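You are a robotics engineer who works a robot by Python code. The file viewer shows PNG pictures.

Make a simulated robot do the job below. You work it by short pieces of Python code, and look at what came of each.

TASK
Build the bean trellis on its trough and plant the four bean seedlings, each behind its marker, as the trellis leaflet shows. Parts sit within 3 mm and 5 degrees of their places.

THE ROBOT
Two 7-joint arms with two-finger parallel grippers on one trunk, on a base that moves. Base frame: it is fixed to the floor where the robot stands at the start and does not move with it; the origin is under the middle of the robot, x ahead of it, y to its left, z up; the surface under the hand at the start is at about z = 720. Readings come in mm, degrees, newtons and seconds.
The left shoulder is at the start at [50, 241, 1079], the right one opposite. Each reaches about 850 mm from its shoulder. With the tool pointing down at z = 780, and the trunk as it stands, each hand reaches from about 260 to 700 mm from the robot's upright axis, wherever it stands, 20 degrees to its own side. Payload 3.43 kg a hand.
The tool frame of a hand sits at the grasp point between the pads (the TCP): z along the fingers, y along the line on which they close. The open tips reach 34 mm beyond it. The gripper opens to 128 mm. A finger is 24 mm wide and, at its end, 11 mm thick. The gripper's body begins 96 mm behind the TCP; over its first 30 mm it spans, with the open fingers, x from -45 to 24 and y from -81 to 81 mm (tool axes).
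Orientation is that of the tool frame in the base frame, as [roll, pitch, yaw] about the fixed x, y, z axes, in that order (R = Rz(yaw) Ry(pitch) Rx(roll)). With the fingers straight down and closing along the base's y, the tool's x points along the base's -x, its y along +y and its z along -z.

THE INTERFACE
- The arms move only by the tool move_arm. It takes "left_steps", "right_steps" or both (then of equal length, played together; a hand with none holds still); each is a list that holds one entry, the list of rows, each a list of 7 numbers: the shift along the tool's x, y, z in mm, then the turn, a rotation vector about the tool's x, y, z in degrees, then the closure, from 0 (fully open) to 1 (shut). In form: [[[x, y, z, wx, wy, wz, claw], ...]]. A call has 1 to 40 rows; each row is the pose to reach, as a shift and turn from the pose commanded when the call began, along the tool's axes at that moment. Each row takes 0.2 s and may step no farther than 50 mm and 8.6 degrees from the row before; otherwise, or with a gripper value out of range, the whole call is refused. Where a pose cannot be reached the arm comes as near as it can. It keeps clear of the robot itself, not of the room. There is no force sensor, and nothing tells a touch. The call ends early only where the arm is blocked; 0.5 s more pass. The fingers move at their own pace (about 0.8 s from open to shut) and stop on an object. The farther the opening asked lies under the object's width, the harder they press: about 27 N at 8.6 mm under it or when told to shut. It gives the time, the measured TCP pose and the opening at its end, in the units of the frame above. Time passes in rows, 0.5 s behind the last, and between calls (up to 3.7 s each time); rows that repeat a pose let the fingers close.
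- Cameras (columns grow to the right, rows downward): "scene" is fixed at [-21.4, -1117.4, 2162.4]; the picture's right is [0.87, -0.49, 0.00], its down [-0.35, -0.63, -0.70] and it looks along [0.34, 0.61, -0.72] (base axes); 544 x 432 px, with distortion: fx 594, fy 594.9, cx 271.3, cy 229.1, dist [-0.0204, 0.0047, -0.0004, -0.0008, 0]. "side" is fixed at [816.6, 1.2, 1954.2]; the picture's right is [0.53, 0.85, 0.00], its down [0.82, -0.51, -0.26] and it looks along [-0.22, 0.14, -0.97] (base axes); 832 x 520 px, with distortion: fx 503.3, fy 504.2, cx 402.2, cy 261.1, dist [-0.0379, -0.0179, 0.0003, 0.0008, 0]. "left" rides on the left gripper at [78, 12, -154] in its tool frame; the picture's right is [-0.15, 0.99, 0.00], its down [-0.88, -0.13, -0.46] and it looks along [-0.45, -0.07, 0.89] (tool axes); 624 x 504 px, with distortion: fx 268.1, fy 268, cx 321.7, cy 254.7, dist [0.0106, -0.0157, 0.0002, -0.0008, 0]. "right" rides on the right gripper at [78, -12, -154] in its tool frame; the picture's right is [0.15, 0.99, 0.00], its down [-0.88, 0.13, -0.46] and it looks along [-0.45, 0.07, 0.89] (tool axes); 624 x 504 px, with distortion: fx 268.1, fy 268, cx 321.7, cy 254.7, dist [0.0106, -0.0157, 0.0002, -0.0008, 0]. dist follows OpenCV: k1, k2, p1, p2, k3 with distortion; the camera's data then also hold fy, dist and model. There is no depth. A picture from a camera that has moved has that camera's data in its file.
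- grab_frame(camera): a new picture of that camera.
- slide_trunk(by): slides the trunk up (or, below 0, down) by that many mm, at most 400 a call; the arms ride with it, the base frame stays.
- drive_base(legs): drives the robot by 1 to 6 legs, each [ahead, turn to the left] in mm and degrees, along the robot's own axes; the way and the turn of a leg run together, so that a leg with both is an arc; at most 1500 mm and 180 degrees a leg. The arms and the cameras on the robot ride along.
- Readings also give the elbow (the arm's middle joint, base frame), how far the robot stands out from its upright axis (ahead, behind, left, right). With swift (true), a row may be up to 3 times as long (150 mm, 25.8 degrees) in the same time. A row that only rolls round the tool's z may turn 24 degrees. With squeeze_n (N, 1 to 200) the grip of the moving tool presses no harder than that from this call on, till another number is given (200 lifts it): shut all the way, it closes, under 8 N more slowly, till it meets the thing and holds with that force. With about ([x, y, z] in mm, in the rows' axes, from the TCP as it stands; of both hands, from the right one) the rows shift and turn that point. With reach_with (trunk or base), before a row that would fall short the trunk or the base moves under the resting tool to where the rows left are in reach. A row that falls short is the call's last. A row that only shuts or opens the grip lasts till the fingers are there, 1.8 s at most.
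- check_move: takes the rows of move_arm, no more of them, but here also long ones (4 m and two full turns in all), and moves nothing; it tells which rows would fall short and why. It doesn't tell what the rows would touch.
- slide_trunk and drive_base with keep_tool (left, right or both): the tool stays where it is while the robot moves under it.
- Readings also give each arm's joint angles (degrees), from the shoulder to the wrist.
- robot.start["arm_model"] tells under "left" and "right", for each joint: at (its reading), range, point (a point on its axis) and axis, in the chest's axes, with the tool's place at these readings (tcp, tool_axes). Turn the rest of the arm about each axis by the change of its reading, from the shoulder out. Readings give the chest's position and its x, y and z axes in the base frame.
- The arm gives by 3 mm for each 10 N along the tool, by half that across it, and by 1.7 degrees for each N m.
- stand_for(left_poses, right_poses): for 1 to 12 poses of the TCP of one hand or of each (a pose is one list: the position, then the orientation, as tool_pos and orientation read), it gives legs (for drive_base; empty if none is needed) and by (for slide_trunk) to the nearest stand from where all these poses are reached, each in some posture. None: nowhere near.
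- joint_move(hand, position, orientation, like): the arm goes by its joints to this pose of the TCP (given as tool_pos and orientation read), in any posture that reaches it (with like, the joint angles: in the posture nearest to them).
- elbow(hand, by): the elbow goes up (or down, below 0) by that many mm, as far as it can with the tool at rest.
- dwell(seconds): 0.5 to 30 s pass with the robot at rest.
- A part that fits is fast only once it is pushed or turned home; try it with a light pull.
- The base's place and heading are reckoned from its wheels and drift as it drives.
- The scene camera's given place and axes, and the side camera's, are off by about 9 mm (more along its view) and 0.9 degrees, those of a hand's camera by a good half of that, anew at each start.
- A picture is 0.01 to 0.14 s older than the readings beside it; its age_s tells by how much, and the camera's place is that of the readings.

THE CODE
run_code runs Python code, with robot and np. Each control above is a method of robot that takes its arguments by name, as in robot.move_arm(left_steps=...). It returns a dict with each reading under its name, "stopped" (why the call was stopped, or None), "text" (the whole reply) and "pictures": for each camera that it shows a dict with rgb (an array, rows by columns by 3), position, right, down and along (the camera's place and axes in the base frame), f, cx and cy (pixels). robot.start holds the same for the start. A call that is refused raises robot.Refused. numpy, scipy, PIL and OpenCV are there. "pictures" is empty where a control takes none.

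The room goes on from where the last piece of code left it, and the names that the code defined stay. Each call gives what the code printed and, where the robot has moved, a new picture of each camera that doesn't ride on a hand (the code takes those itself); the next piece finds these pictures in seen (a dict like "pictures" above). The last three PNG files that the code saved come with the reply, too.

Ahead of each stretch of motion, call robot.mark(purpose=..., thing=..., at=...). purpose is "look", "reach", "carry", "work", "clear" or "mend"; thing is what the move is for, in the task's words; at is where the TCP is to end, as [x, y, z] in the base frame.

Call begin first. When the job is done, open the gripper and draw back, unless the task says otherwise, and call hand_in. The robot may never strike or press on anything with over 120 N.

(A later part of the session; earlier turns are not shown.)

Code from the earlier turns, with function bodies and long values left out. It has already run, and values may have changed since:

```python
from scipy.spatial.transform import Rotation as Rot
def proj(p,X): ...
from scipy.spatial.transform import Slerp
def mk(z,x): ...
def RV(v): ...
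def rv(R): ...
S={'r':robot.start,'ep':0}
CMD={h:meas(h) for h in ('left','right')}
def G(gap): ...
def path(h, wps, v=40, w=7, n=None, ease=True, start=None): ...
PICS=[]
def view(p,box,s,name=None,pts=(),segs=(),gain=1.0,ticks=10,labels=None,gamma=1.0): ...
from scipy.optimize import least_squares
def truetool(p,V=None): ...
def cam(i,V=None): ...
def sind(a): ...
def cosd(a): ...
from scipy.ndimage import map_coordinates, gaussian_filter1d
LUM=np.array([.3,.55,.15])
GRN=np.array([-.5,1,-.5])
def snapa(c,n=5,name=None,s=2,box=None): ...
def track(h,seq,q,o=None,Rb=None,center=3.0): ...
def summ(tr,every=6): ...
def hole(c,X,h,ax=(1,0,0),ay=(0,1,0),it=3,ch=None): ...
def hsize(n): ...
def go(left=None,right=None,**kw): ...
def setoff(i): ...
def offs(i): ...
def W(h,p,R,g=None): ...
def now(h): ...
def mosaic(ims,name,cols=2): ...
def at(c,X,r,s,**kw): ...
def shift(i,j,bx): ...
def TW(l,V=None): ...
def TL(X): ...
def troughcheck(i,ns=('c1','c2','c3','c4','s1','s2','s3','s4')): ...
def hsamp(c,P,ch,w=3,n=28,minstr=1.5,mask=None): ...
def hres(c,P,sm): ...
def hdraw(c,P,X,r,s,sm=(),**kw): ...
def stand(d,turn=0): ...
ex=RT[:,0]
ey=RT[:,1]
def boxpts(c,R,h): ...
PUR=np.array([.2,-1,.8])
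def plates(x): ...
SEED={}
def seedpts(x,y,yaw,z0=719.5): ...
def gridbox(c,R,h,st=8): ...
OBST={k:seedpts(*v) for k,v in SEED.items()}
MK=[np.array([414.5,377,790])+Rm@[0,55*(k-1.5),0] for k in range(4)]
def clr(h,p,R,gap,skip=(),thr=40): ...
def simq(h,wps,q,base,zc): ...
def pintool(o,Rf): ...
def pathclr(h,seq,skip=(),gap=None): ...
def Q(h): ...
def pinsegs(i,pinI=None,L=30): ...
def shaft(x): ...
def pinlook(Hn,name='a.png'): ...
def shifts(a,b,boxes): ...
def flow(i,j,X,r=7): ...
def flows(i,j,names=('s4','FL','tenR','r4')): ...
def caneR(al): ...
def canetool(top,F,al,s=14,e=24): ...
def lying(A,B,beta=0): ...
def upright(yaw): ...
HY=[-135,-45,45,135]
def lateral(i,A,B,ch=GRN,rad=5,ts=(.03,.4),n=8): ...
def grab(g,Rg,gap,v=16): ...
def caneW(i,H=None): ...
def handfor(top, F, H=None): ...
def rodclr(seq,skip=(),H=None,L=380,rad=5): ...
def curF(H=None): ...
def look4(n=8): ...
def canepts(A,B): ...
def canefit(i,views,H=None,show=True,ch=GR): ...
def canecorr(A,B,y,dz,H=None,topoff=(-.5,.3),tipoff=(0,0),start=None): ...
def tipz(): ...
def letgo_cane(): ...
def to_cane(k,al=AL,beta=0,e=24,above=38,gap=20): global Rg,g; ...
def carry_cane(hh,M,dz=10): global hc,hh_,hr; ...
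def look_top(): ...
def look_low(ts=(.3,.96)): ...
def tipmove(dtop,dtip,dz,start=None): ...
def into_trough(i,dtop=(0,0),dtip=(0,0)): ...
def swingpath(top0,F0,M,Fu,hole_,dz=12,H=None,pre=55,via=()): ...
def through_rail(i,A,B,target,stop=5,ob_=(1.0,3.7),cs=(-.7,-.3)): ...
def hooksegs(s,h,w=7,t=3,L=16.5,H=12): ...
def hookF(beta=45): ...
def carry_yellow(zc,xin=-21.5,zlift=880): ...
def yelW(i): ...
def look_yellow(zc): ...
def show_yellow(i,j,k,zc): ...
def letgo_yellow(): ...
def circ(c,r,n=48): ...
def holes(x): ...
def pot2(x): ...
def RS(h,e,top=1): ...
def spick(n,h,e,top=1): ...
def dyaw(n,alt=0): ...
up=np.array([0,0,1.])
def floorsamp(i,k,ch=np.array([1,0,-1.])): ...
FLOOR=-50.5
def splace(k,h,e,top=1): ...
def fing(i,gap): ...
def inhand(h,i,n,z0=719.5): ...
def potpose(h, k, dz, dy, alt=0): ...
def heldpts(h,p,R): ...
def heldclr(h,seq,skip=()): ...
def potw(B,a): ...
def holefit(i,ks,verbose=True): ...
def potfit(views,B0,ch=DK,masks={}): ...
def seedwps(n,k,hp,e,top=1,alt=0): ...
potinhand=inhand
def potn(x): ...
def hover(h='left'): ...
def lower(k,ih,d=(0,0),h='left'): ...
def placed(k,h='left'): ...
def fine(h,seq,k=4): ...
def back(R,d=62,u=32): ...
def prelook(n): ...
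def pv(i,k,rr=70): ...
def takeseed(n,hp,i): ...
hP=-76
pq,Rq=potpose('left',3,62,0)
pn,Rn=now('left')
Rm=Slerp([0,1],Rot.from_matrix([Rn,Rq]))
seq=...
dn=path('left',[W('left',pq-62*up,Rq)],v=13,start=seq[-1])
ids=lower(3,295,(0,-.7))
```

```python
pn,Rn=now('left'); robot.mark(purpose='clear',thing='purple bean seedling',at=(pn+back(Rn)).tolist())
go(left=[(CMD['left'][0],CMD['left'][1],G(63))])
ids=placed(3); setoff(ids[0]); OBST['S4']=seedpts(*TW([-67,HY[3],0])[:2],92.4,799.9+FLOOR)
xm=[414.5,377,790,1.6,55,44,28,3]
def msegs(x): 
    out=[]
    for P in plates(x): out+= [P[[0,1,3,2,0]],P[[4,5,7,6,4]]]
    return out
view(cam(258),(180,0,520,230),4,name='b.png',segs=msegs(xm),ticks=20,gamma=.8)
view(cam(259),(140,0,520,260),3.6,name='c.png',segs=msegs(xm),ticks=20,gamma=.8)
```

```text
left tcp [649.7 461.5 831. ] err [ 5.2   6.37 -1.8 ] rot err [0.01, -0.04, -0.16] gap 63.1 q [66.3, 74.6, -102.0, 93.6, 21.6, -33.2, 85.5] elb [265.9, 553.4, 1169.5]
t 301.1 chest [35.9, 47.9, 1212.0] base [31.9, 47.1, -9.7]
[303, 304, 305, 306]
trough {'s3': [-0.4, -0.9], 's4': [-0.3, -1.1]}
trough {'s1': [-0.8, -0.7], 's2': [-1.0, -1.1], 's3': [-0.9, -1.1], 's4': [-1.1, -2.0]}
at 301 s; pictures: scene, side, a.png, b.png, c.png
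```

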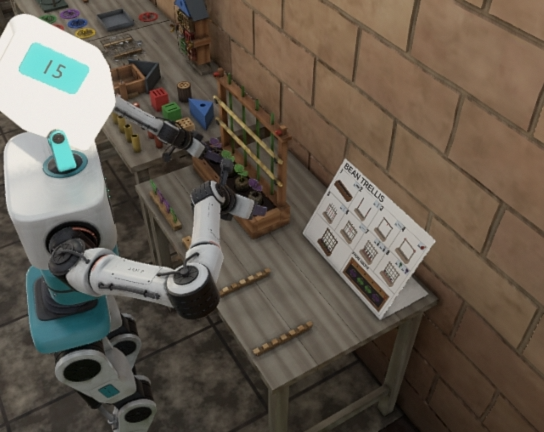

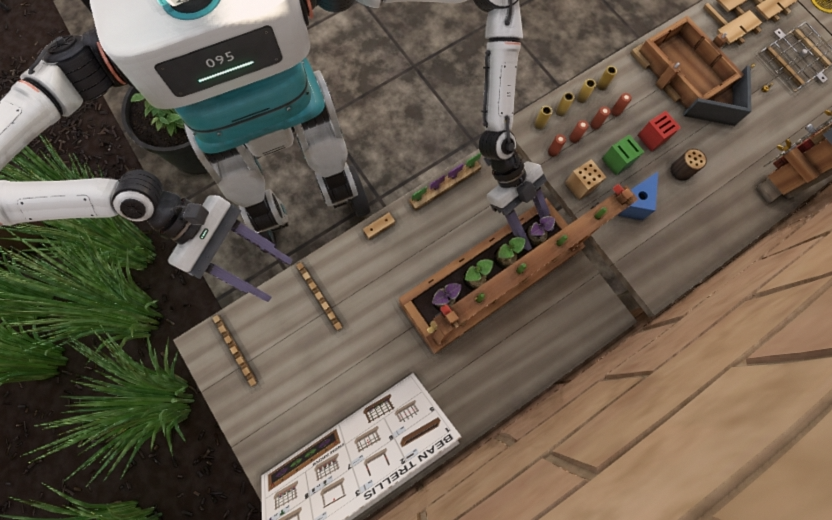

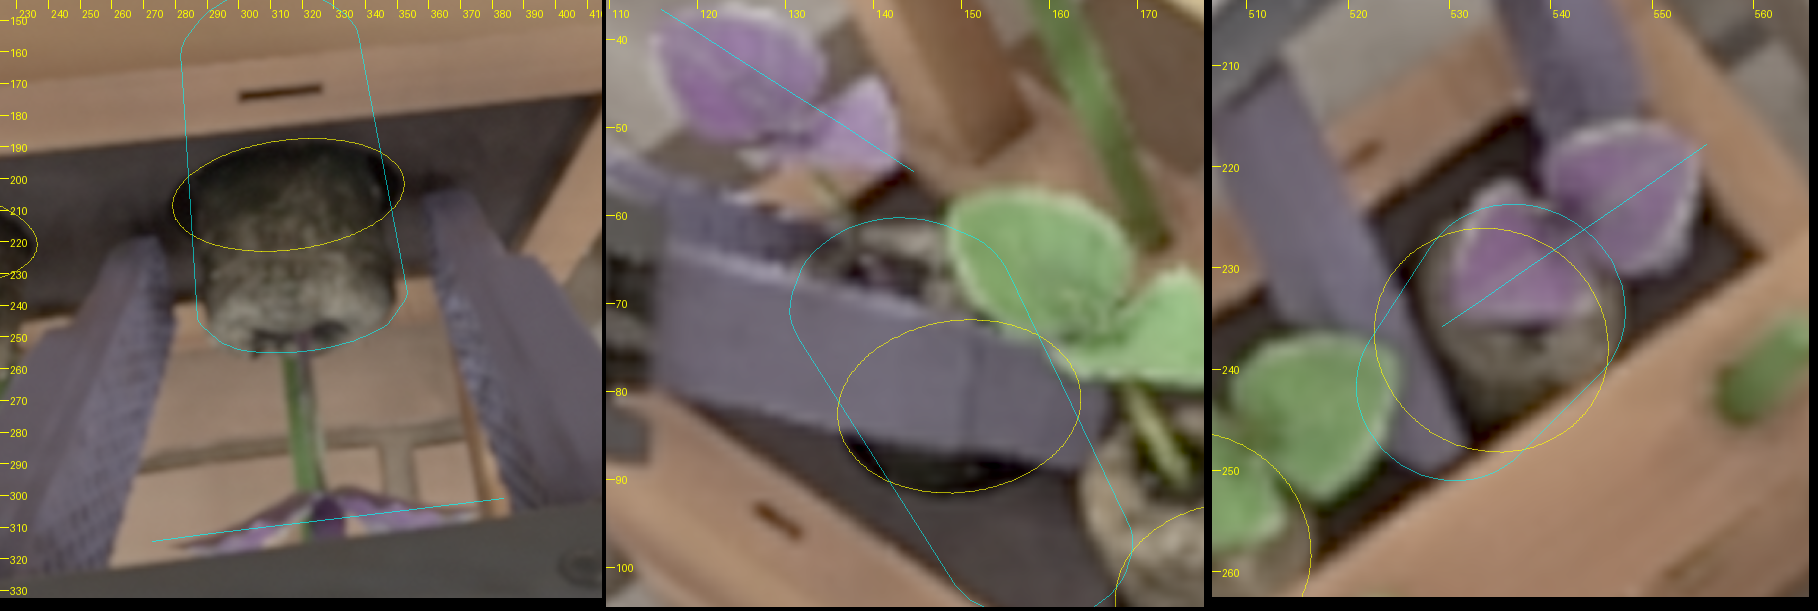

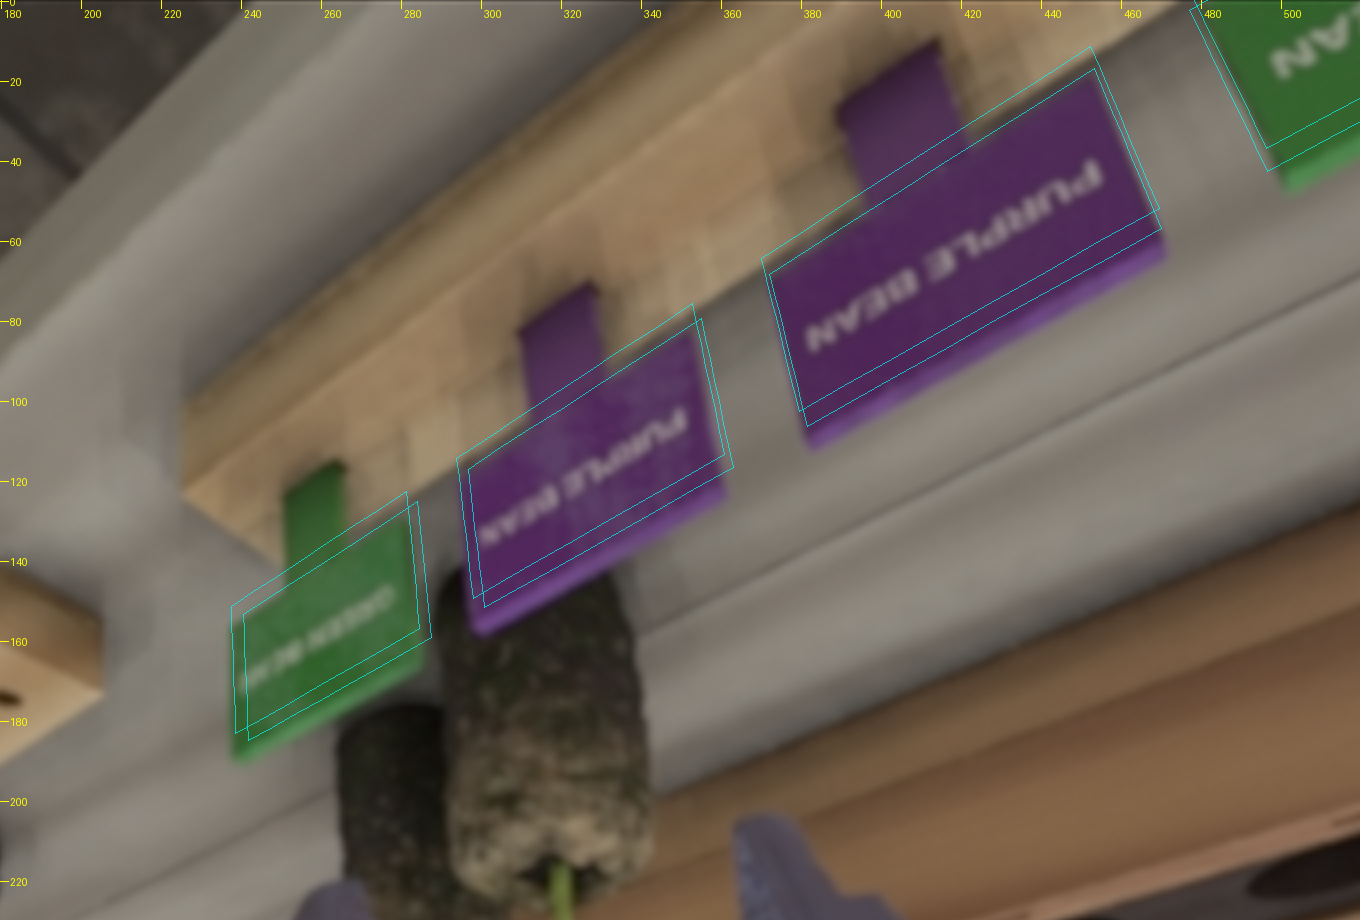

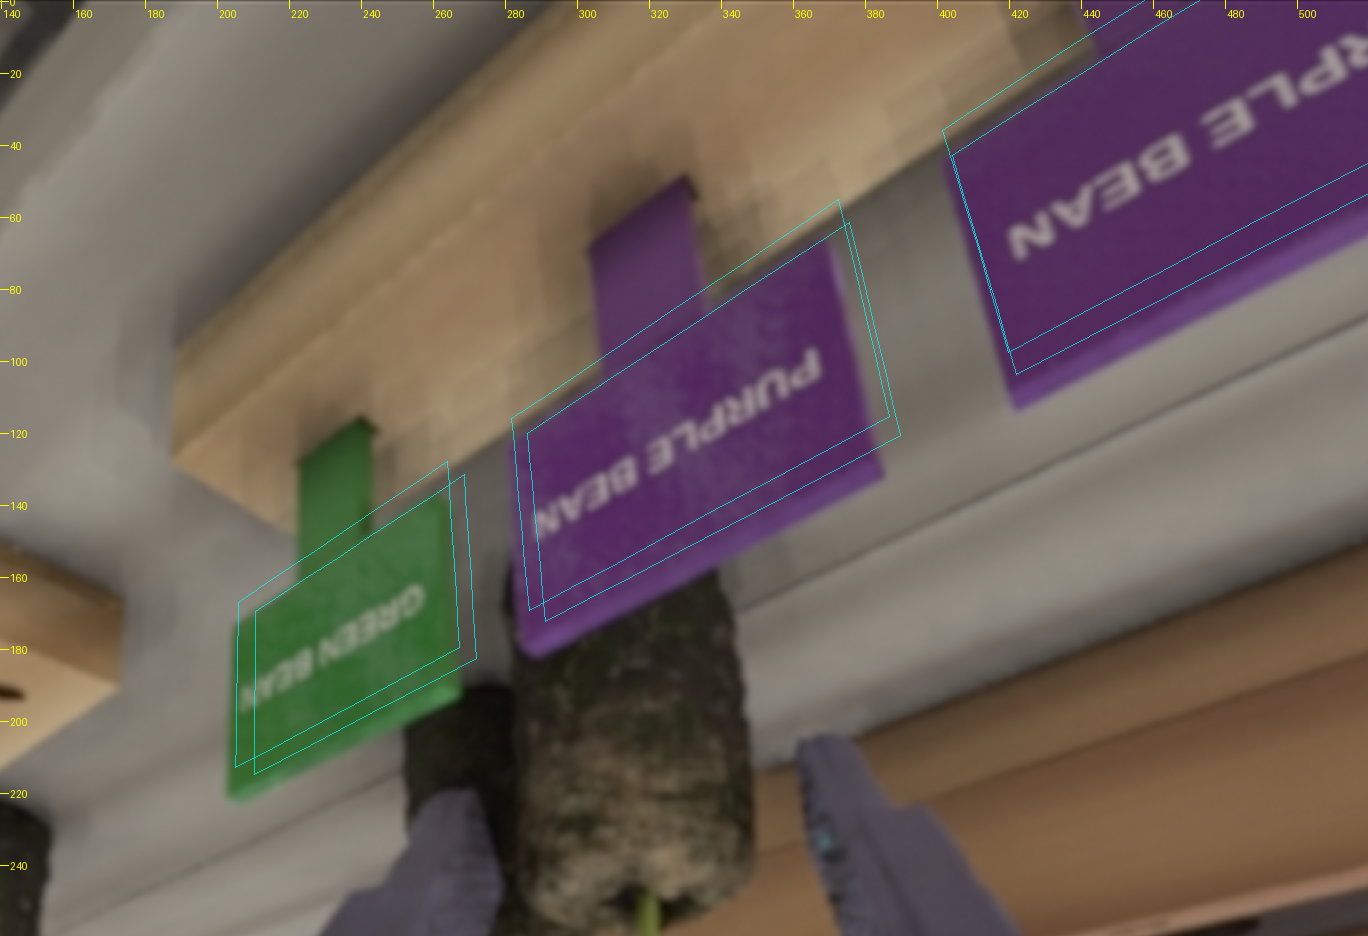

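```python
print(GRN,PUR)
CG=np.array([-.6,1.2,-.6]); CP=np.array([.2,-1.2,1.0]); MCH=[CG,CP,CP,CG]
def hfit2(fn,x0,views,prior,ws=(4,2.5,2),n=36):
    x=np.array(x0,float); x0=x.copy(); prior=np.array(prior,float)
    for w in ws:
        P=fn(x); sm=[]
        for c,k,ch in views:
            s=hsamp(c,P[k],ch,w,n); s=s[(s[:,0]>4)&(s[:,0]<c['rgb'].shape[1]-5)&(s[:,1]>4)&(s[:,1]<c['rgb'].shape[0]-5)]; sm.append((c,k,s))
        def res(x):
            P=fn(x); return np.r_[np.concatenate([hres(c,P[k],s) for c,k,s in sm]),(x-x0)/prior*.4]
        x=least_squares(res,x,loss='soft_l1',f_scale=.4).x
    P=fn(x); print([(c['id'],k,len(s),round(float(hres(c,P[k],s).std()),2)) for c,k,s in sm if len(s)])
    return x,sm
def pl(x):
    R=RV([0,0,x[8]]); return [boxpts([x[2*k],x[2*k+1],x[9]-x[11]/2],R,[x[12]/2,x[10]/2,x[11]/2]) for k in range(4)]
x0=[v for k in range(4) for v in MK[k][:2]]+[1.6,793,44,28,3]
def vis(i,k):
    c=cam(i); uv=proj(c,pl(x0)[k]); return (uv[:,0]>0).mean()>.4 and (uv[:,0]<620).mean()>.4 and (uv[:,1]>0).mean()>.4 and (uv[:,1]<(310 if c['cam'] in('left','right') else 999)).all()
cand=[i for i in range(len(PICS)) if PICS[i]['cam']=='left' and any(vis(i,k) for k in range(4))]; print([(i,[k for k in range(4) if vis(i,k)],int(np.linalg.norm(cam(i)['position']-MK[1]))) for i in cand])
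views=[(cam(i),k,MCH[k]) for i in(258,259,260,273,81,82,100,74,32,2,306,305-1) for k in range(4) if vis(i,k)]
xp,sm=hfit2(pl,x0,views,[5]*8+[2,5,3,3,1]); print(xp)
ims=[]
for i in(258,81,100,74,32,306):
    c=cam(i); X=np.array([415,377 if i not in(81,100) else 340,775.]); r=min(190,125*c['f']/((X-c['position'])@c['along'])); ims.append(hdraw(c,pl(xp),X,r,310/r,sm=np.concatenate([s for cc,k,s in sm if cc['id']==i]),ticks=0,gamma=.8))
mosaic(ims,'a.png',3)
```

```text
[-0.5  1.  -0.5] [ 0.2 -1.   0.8]
[(2, [0, 1, 2, 3], 426), (10, [0, 1, 2, 3], 366), (32, [0, 1, 2, 3], 361), (36, [0], 479), (61, [0, 1, 2, 3], 647), (64, [0, 1, 2, 3], 639), (67, [0, 1, 2, 3], 634), (70, [0, 1, 2, 3], 607), (73, [0, 1, 2, 3], 606), (74, [0, 1, 2, 3], 606), (77, [0, 1, 2, 3], 439), (81, [0, 1, 2], 248), (82, [0, 1], 225), (100, [0, 1], 277), (102, [0, 1], 255), (254, [0], 259), (258, [0, 1, 2, 3], 176), (259, [0, 1, 2], 110), (260, [0, 1, 2], 111), (273, [0, 1], 160), (276, [0], 105), (277, [0], 105)]
[(258, 0, 32, 0.63), (258, 1, 34, 0.61), (258, 2, 34, 0.79), (258, 3, 15, 0.3), (259, 0, 34, 0.68), (259, 1, 35, 0.94), (259, 2, 15, 1.08), (260, 0, 33, 0.67), (260, 1, 31, 0.68), (260, 2, 21, 0.8), (273, 0, 20, 0.76), (273, 1, 8, 0.52), (81, 0, 32, 0.43), (81, 1, 33, 0.51), (81, 2, 22, 0.71), (82, 0, 24, 0.38), (82, 1, 23, 0.3), (100, 0, 33, 0.39), (100, 1, 26, 0.48), (74, 0, 33, 0.42), (74, 1, 35, 0.44), (74, 2, 35, 0.36), (74, 3, 34, 0.51), (32, 0, 36, 1.03), (32, 1, 31, 1.03), (32, 2, 32, 1.09), (32, 3, 34, 0.75), (2, 0, 32, 0.3), (2, 1, 32, 0.25), (2, 2, 32, 0.29), (2, 3, 32, 0.6), (306, 0, 36, 0.61), (306, 1, 35, 0.62), (306, 2, 36, 0.58), (306, 3, 31, 0.41), (304, 0, 33, 0.47), (304, 1, 32, 0.4), (304, 2, 32, 0.43), (304, 3, 32, 0.4)]
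[417.75 291.35 416.31 347.41 414.54 403.65 412.34 460.14   2.09 793.5   43.28  28.87   3.39]
at 301 s; pictures: a.png
```

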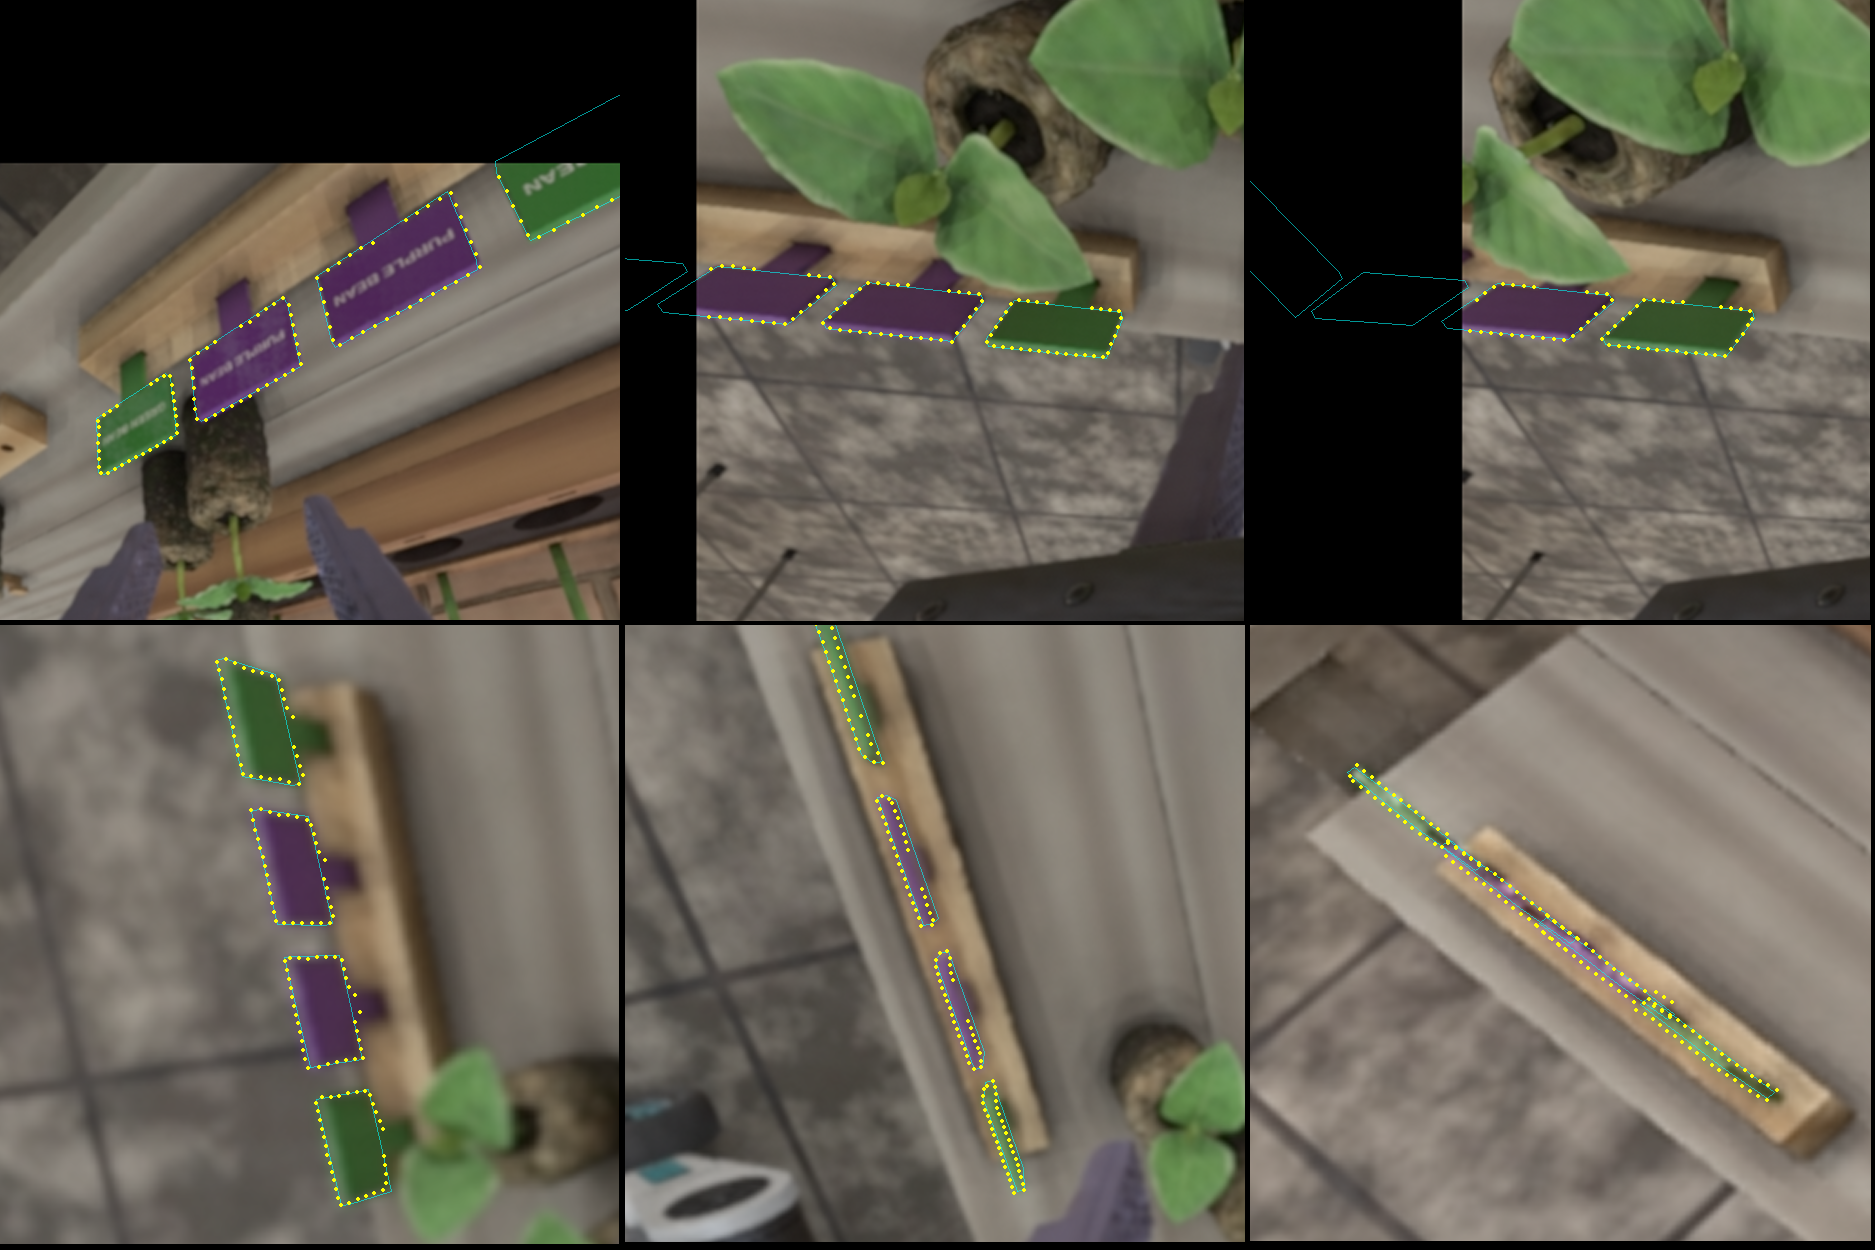

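```python
for k in range(4): MK[k][:]=[xp[2*k],xp[2*k+1],xp[9]]
MYAW=1.85
def prof(i,X,d,L,ch,avgdir=None,aw=0):
    c=cam(i); img=np.asarray(c['rgb'],np.float32)@np.asarray(ch,np.float32); s=np.arange(-L,L+.01,.1)
    off=np.linspace(-aw,aw,5)[:,None,None]*(np.array(avgdir) if avgdir is not None else np.zeros(3))
    uv=proj(c,(np.array(X)+s[:,None]*np.array(d))[None]+off); v=map_coordinates(img,[uv[...,1],uv[...,0]],order=3).mean(0); g=np.gradient(gaussian_filter1d(v,3),.1)
    return s,v,g
mx=np.array([cosd(MYAW),sind(MYAW),0]); my=np.array([-sind(MYAW),cosd(MYAW),0])
for i,k in((258,0),(258,1),(258,2),(259,0),(259,1),(260,1)):
    out=[]
    for z in(750,757,778):
        s,v,g=prof(i,[MK[k][0],MK[k][1],z],my,12 if z<760 else 26,MCH[k],up,1.5); a,b=s[g.argmax()],s[g.argmin()]; out.append('z%d c %.1f w %.1f'%(z,(a+b)/2,b-a))
    print(i,k,out)
for i,k in((249,0),(265,2),(299,3),(282,1),(206,3),(241,1)):
    X=TW([-120,HY[k],0]); r=hole(cam(i),X,hsize('s1')); X=r[0]
    s,v,g=prof(i,X,ey,13,-LUM); L=s[g.argmin()]-s[g.argmax()]
    s,v,g=prof(i,X,ex,6,-LUM,ey,4); print('slot',i,'len %.1f wid %.1f'%(L,s[g.argmin()]-s[g.argmax()]),'area',r[1])
mosaic([view(cam(235),(410,100,500,190),9,ticks=0),view(cam(235),(530,160,624,260),8,ticks=0),view(cam(257),(485,195,560,260),11,ticks=0),at(cam(249),TW([-120,-135,0]),25,16,ticks=0)],'a.png',2)
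view(cam(7),(0,0,624,504),2,name='b.png',ticks=50)
```

```text
258 0 ['z750 c 1.5 w 15.4', 'z757 c 1.2 w 15.7', 'z778 c 0.2 w 46.2']
258 1 ['z750 c 0.9 w 14.8', 'z757 c 0.7 w 14.6', 'z778 c 0.3 w 44.9']
258 2 ['z750 c 0.3 w 14.1', 'z757 c 0.4 w 14.1', 'z778 c 0.5 w 43.9']
259 0 ['z750 c 0.4 w 16.6', 'z757 c 0.2 w 16.6', 'z778 c -0.8 w 47.2']
259 1 ['z750 c -0.2 w 14.8', 'z757 c -0.1 w 15.0', 'z778 c 20.1 w 3.7']
260 1 ['z750 c -0.0 w 14.8', 'z757 c -0.1 w 14.9', 'z778 c 20.2 w 3.8']
slot 249 len 15.2 wid 3.8 area 58.5625
slot 265 len 14.7 wid 3.2 area 61.3125
slot 299 len 14.9 wid 2.9 area 62.125
slot 282 len 14.8 wid 3.2 area 59.0625
slot 206 len 14.9 wid 3.4 area 58.625
slot 241 len 15.0 wid 4.0 area 62.125
at 301 s; pictures: a.png, b.png
```

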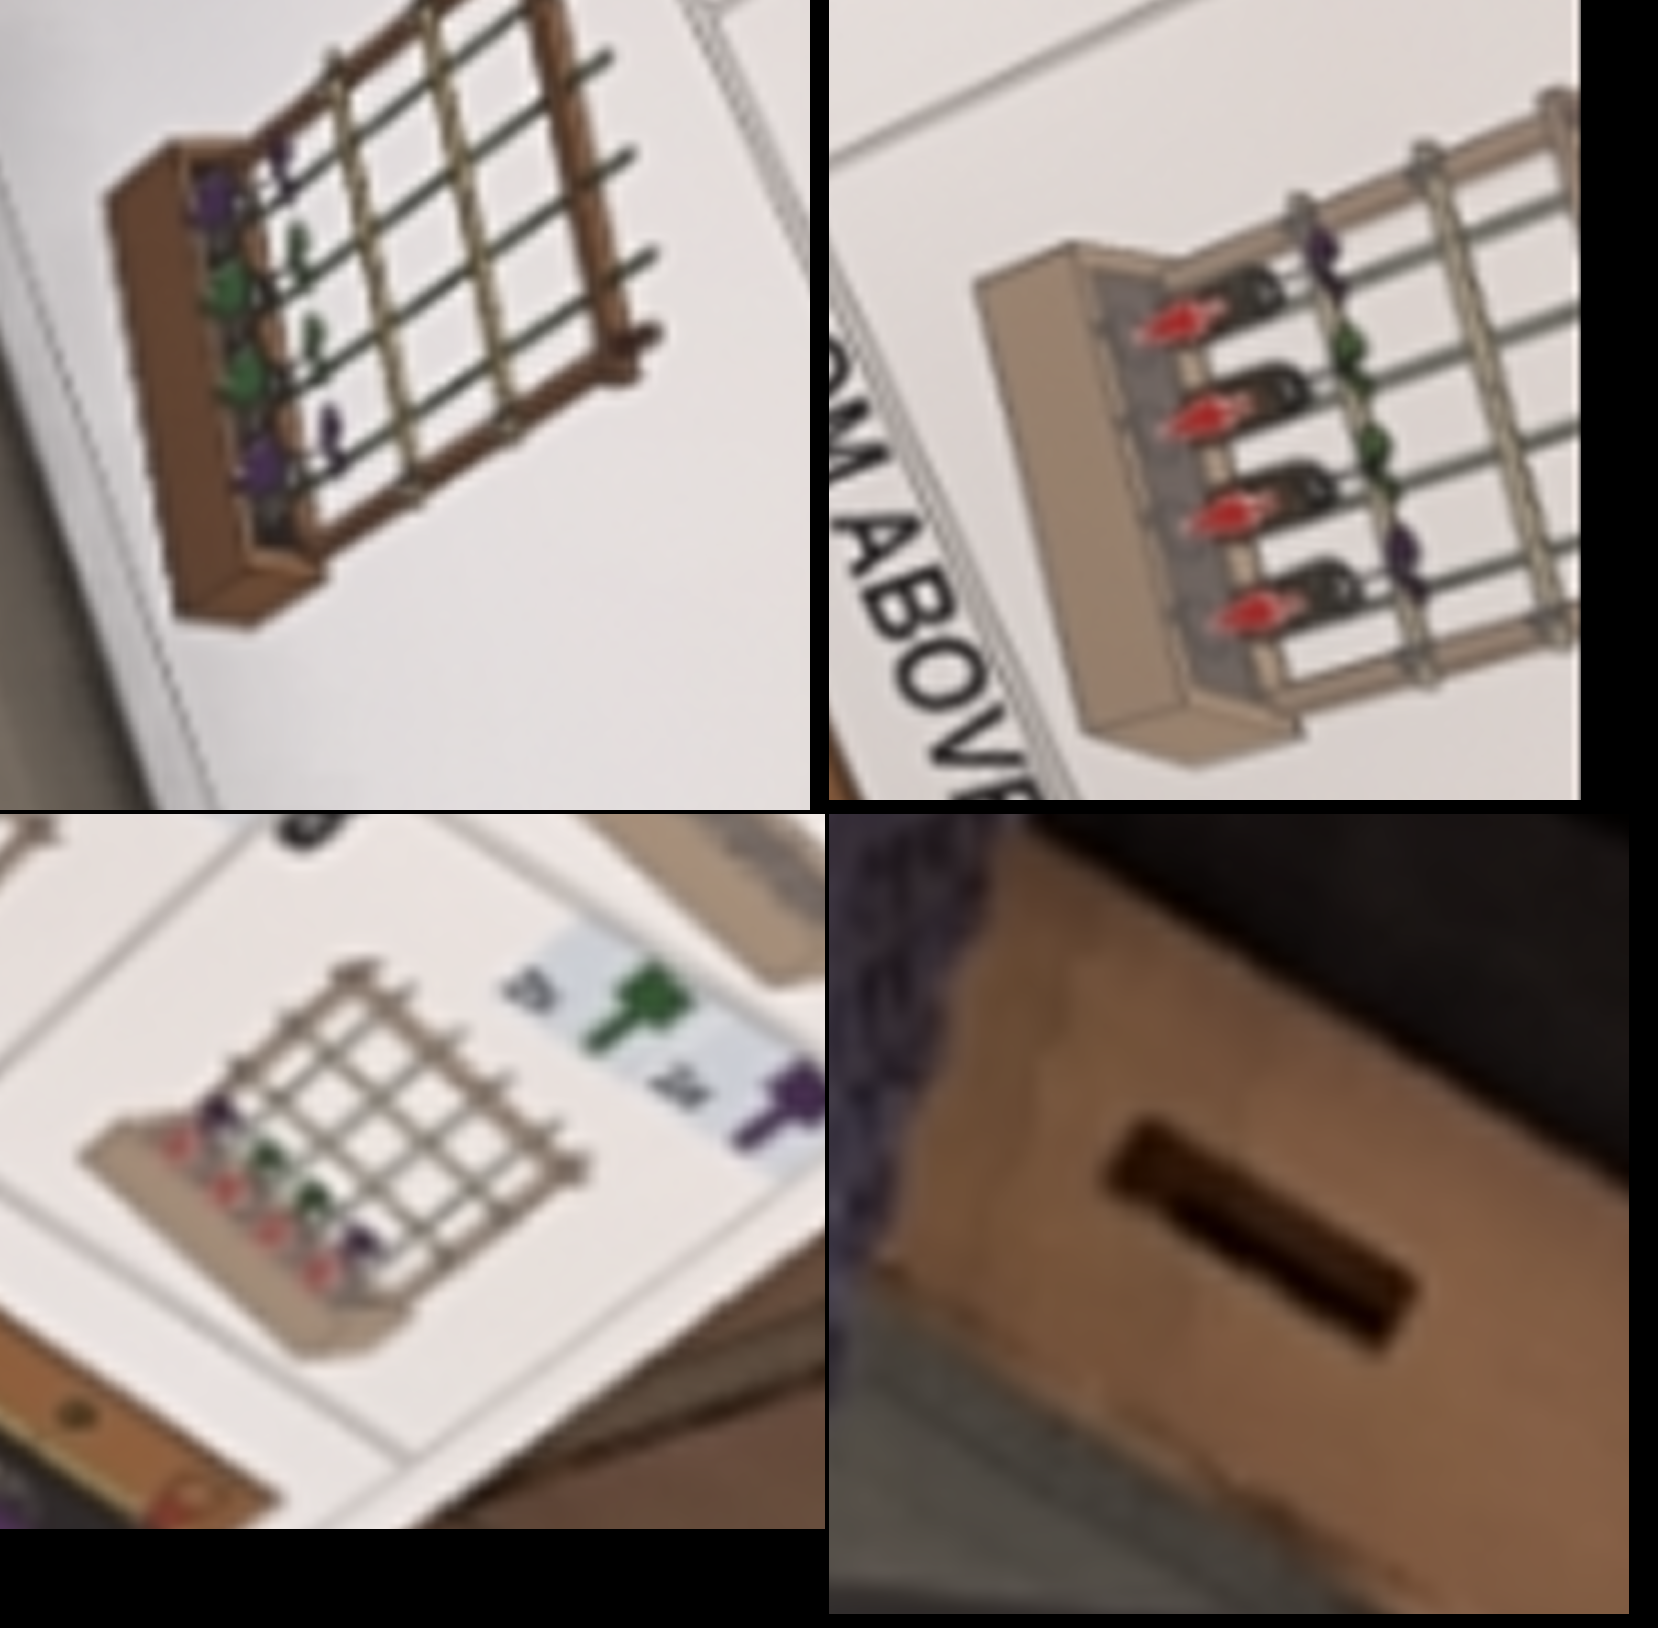

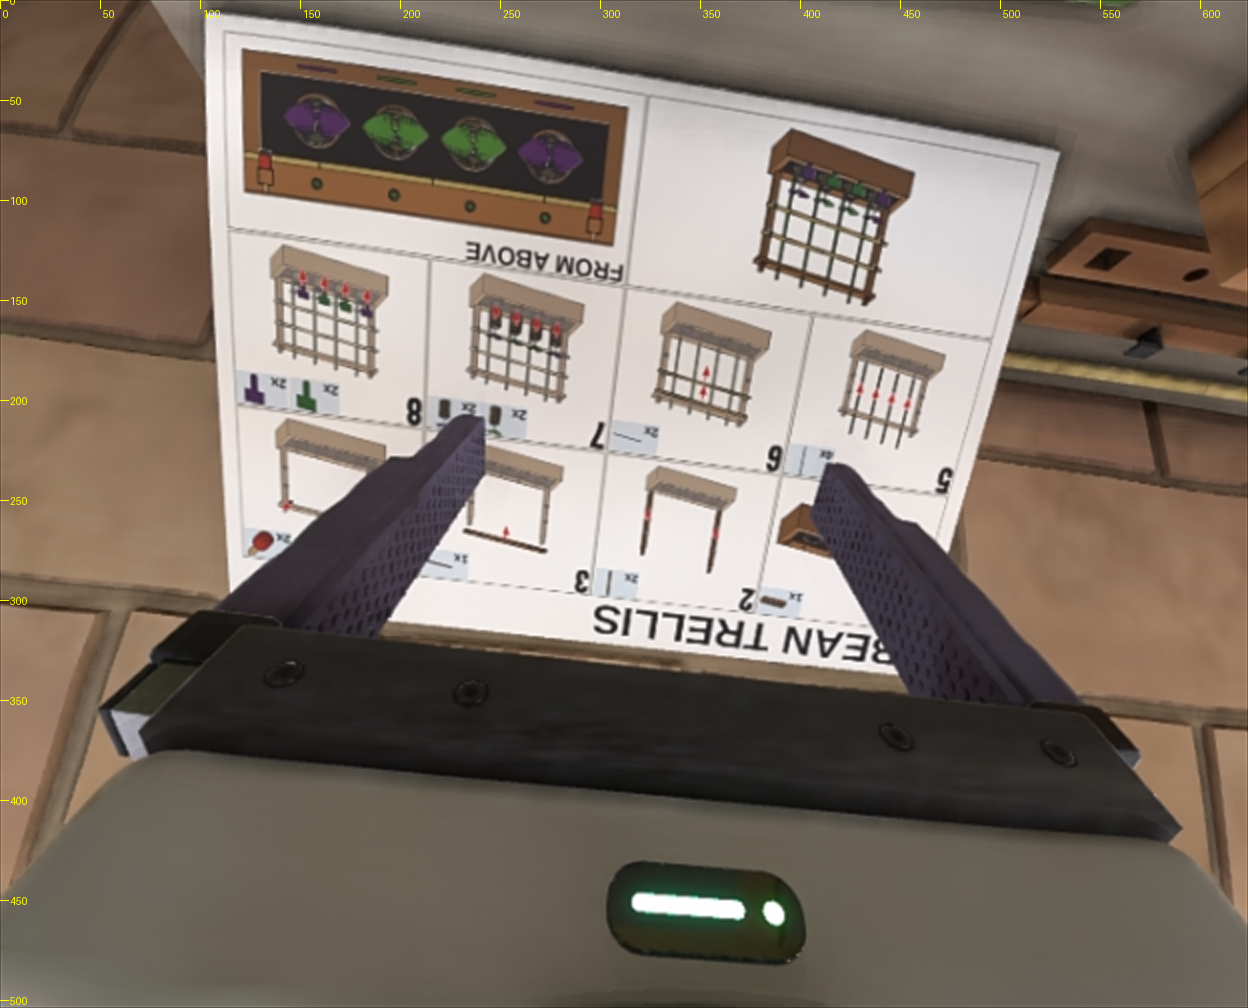

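```python
GD=16.   # finger tips this far below the plate's top
def mpick(k,s=1): 
    R=mk([0,0,-1],s*my); return MK[k]+(34-GD)*up,R
def mplace(j,dz,s=1):
    R=mk([0,0,-1],s*ey); return TW([-120,HY[j],70+dz+34-GD]),R
for k in range(4): OBST['M%d'%k]=np.r_[gridbox(MK[k]-15*up,RV([0,0,MYAW]),[1.5,22,15],5),gridbox(MK[k]-40*up,RV([0,0,MYAW]),[1.5,7,10],5)]
ORDER=[(1,0),(0,1),(3,2),(2,3)]
pn,Rn=now('left'); base=stand(0); zc=S['r']['chest position'][2]
for s in(1,-1):
    q=Q('left'); r=simq('left',[(pn+back(Rn),Rn)],q,base,zc); q=r[-1]
    for k,j in ORDER:
        p,R=mpick(k,s); pq,Rq=mplace(j,15,s)
        r=simq('left',[(p+40*up,R),(p,R),(p+60*up,R),(pq,Rq),(pq-45*up,Rq),(pq,Rq)],q,base,zc); q=r[-1]; print(s,k,j,'err %.0f marg %.0f q6 %.0f trav %.0f q2 %.0f'%r[:5],q.round(), clr('left',pq-45*up,Rq,14))
c=cam(249); print(TL(c['position']))
```

```text
1 1 0 err 0 marg 19 q6 35 trav 123 q2 92 [ 82.  36. -91.  74.  86. -83. -40.] {'trough': (24.0, 0), 'yu': (33.7, 4), 'S1': (8.0, 3)}
1 0 1 err 0 marg 17 q6 71 trav 104 q2 73 [ 86.  48. -97.  77.  89. -80. -48.] {'trough': (24.0, 0), 'yu': (33.7, 4), 'S2': (8.0, 3)}
1 3 2 err 0 marg 28 q6 59 trav 93 q2 97 [ 78.  57. -85.  76.  85. -83. -60.] {'trough': (24.0, 0), 'yu': (33.7, 4), 'S3': (8.0, 3)}
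1 2 3 err 0 marg 22 q6 63 trav 103 q2 91 [ 76.  63. -83.  68.  86. -83. -73.] {'trough': (24.0, 0), 'yu': (33.7, 4), 'S4': (8.0, 3)}
-1 1 0 err 0 marg 19 q6 45 trav 77 q2 85 [ 75.  36. -79.  74.  78. -89. 139.] {'trough': (24.0, 2), 'yu': (33.7, 4), 'S1': (8.0, 1)}
-1 0 1 err 0 marg 17 q6 75 trav 104 q2 72 [ 79.  48. -85.  77.  83. -85. 132.] {'trough': (24.0, 2), 'yu': (33.7, 4), 'S2': (8.0, 1)}
-1 3 2 err 0 marg 27 q6 59 trav 94 q2 97 [ 76.  57. -82.  76.  84. -84. 120.] {'trough': (24.0, 2), 'yu': (33.7, 4), 'S3': (8.0, 1)}
-1 2 3 err 0 marg 22 q6 63 trav 103 q2 91 [ 75.  63. -82.  68.  86. -83. 107.] {'trough': (24.0, 2), 'yu': (33.7, 4), 'S4': (8.0, 1)}
[-135.2  -152.9   200.57]
at 301 s; pictures: none, as the robot has not moved
```

```python
ORDER=[(2,3),(3,2),(0,1),(1,0)]
pM,RM=mpick(2,-1); Rm=Slerp([0,1],Rot.from_matrix([Rn,RM]))
seq=path('left',[W('left',pn+back(Rn,30,16),Rn),W('left',pn+back(Rn,64,34),Rn),W('left',[500,428,880],Rm(.5).as_matrix(),G(40)),W('left',pM+[8,2,52],Rm(.97).as_matrix(),G(22)),W('left',pM+28*up,RM,G(22))],v=28,w=7.5)
print(len(seq),pathclr('left',fine('left',seq)[3:])); summ(track('left',seq,Q('left')),3)
robot.mark(purpose='reach',thing='purple marker',at=pM.tolist())
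go(left=seq)
ids=look4(6); print(ids); il,isd,isc,ir=ids; print(offs(il)[0],rv(offs(il)[1]))
view(cam(il),(200,0,440,330),3.3,name='b.png',segs=[s for P in pl(xp) for s in(P[[0,1,3,2,0]],P[[4,5,7,6,4]])]+fing(il,22),ticks=20,gamma=.8)
troughcheck(ir,('s1','s2','s3','s4')); mosaic([pv(ir,3),pv(isd,3)],'a.png',2)
```

```text
17 {'trough': (5.9, 0), 'S3': (13.9, 1), 'S4': (8.8, 2), 'M2': (15.3, 0), 'M3': (27.2, 2), 'M1': (26.9, 2)}
  max err 0.1 min margin 20 min elbow z 1173
      [ 65.  78. -99. 100.  21. -37.  86.] [ 251.  559. 1173.] 0.1
      [ 59.  87. -92. 117.  23. -47.  90.] [ 208.  576. 1193.] 0.0
      [ 56.  87. -83. 123.  38. -62. 100.] [ 208.  576. 1195.] 0.0
      [ 52.  87. -74. 124.  53. -71. 113.] [ 210.  576. 1194.] 0.0
      [ 46.  88. -67. 124.  66. -74. 126.] [ 205.  577. 1198.] 0.0
      [ 37.  89. -62. 122.  75. -69. 136.] [ 199.  579. 1201.] 0.0
      [ 34.  89. -61. 121.  74. -68. 137.] [ 200.  578. 1197.] 0.0
left tcp [414.1 405.2 842. ] err [5.24 7.73 0.03] rot err [-0.06, 0.16, -0.09] gap 24.2 q [64.7, 88.6, -92.0, 119.2, 75.6, -66.9, 135.7] elb [201.7, 576.7, 1202.7]
t 305.0 chest [35.8, 47.9, 1212.0] base [31.9, 47.1, -9.7]
[307, 308, 309, 310]
[ 5.73  6.88 -0.9 ] [-0.08  0.22 -0.09]
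trough {'s1': [-0.8, -0.6], 's2': [-1.2, -1.2], 's3': [-1.1, -1.4], 's4': [-1.1, -2.2]}
at 305 s; pictures: scene, side, b.png, a.png
```

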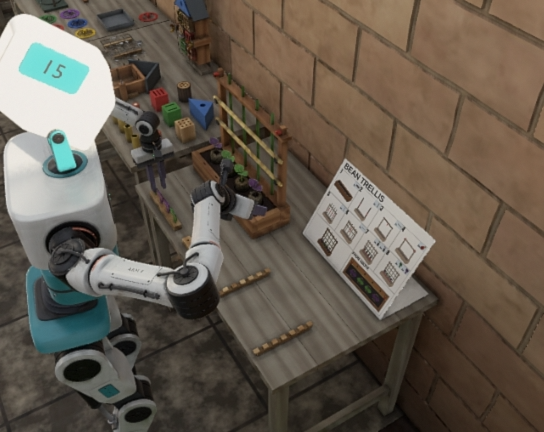

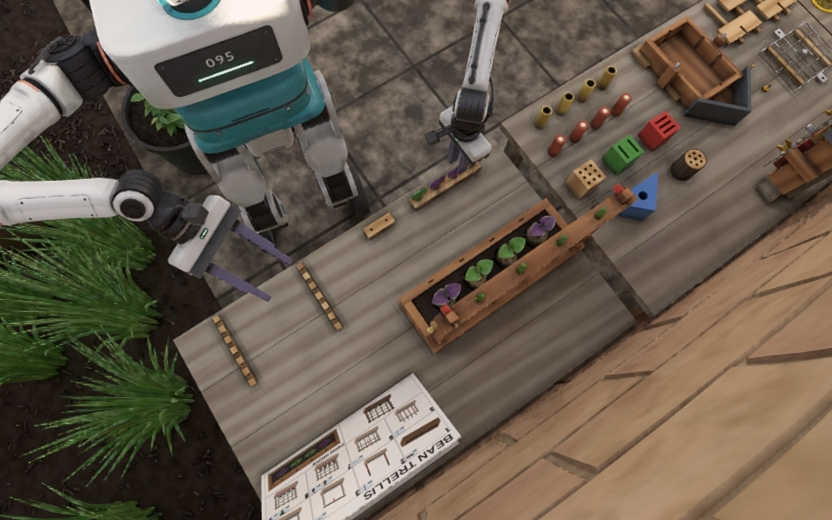

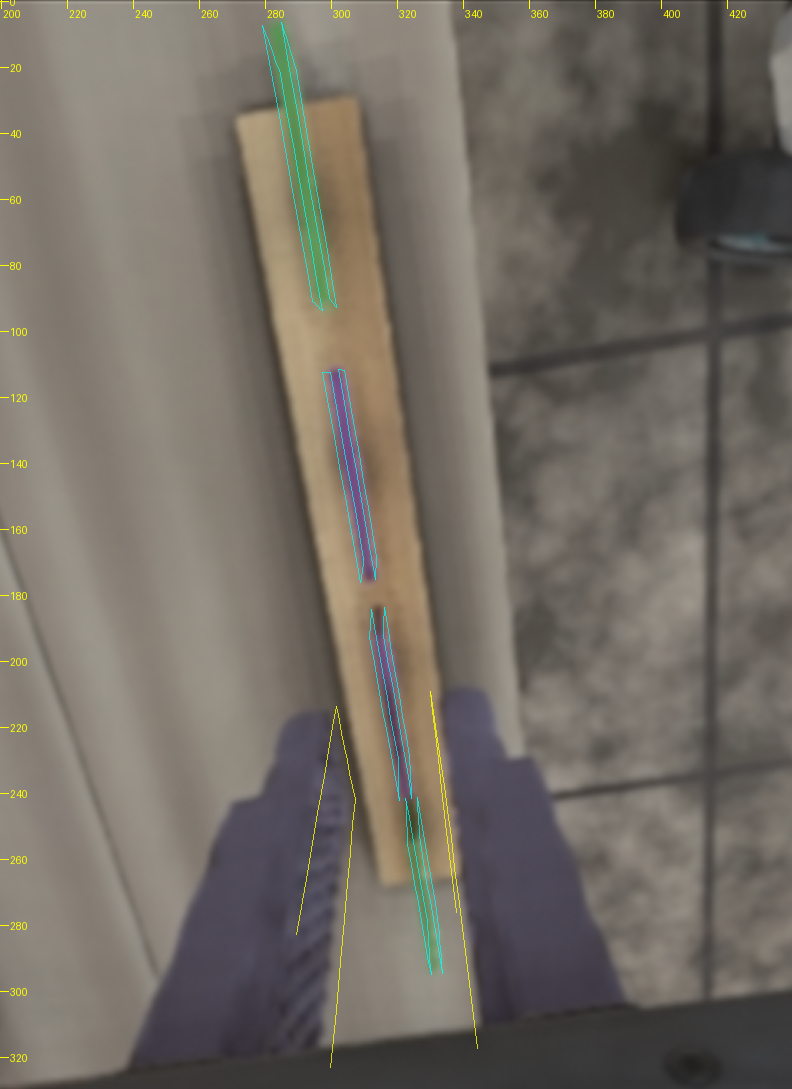

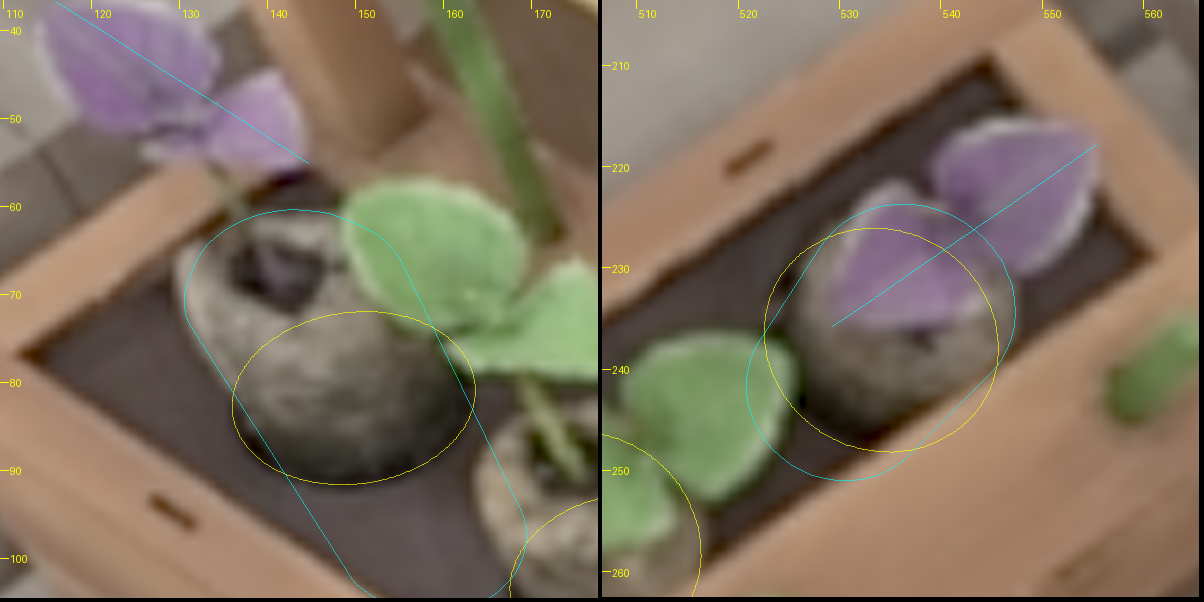

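```python
def plm(d): 
    R=RV([0,0,MYAW]); return [boxpts(MK[k]+[d[0],d[1],d[2]-14.6],R,[1.6,21.8,14.6]) for k in range(4)]
def mfit(i,ks):
    x,sm=hfit2(plm,[0,0,0],[(cam(i),k,MCH[k]) for k in ks],[5,5,.7],ws=(3,2),n=48); print('shift',ks,x); return x
mfit(307,[0,1]); mfit(307,[2]); d=mfit(307,[1,2])
def mgrab(k,i,d):
    setoff(i); pM,RM=mpick(k,-1); pM=pM+[d[0],d[1],0]
    seq=path('left',[W('left',pM,RM,G(18))],v=12); go(left=seq,squeeze_n=12,quiet=True)
    i0=snapa('left',8)['id']; t,R=truetool(PICS[i0]); d2=mfit(i0,[k]); print(i0,'tool err',t-pM,rv(R@RM.T),'plate top in tool',R.T@(MK[k]+d2-t))
    return i0,d2
i0,d2=mgrab(2,307,d)
hdraw(cam(i0),plm(d2),MK[2]-15*up,70,7,segs=fing(i0,S['r']['left_finger_gap']),gamma=.7).save('b.png'); print(S['r']['left_finger_gap'])
```

```text
[(307, 0, 48, 0.37), (307, 1, 48, 0.36)]
shift [0, 1] [-0.23 -0.23 -0.79]
[(307, 2, 48, 0.3)]
shift [2] [-0.03 -0.07 -0.43]
[(307, 1, 48, 0.32), (307, 2, 48, 0.34)]
shift [1, 2] [-0.03  0.19 -1.51]
[(311, 2, 36, 0.58)]
shift [2] [-0.37  0.06 -0.75]
311 tool err [-0.15 -0.21 -0.42] [ 0.08 -0.39  0.16] plate top in tool [-0.07  0.31 18.33]
18.4
at 307 s; pictures: scene, side, b.png
```

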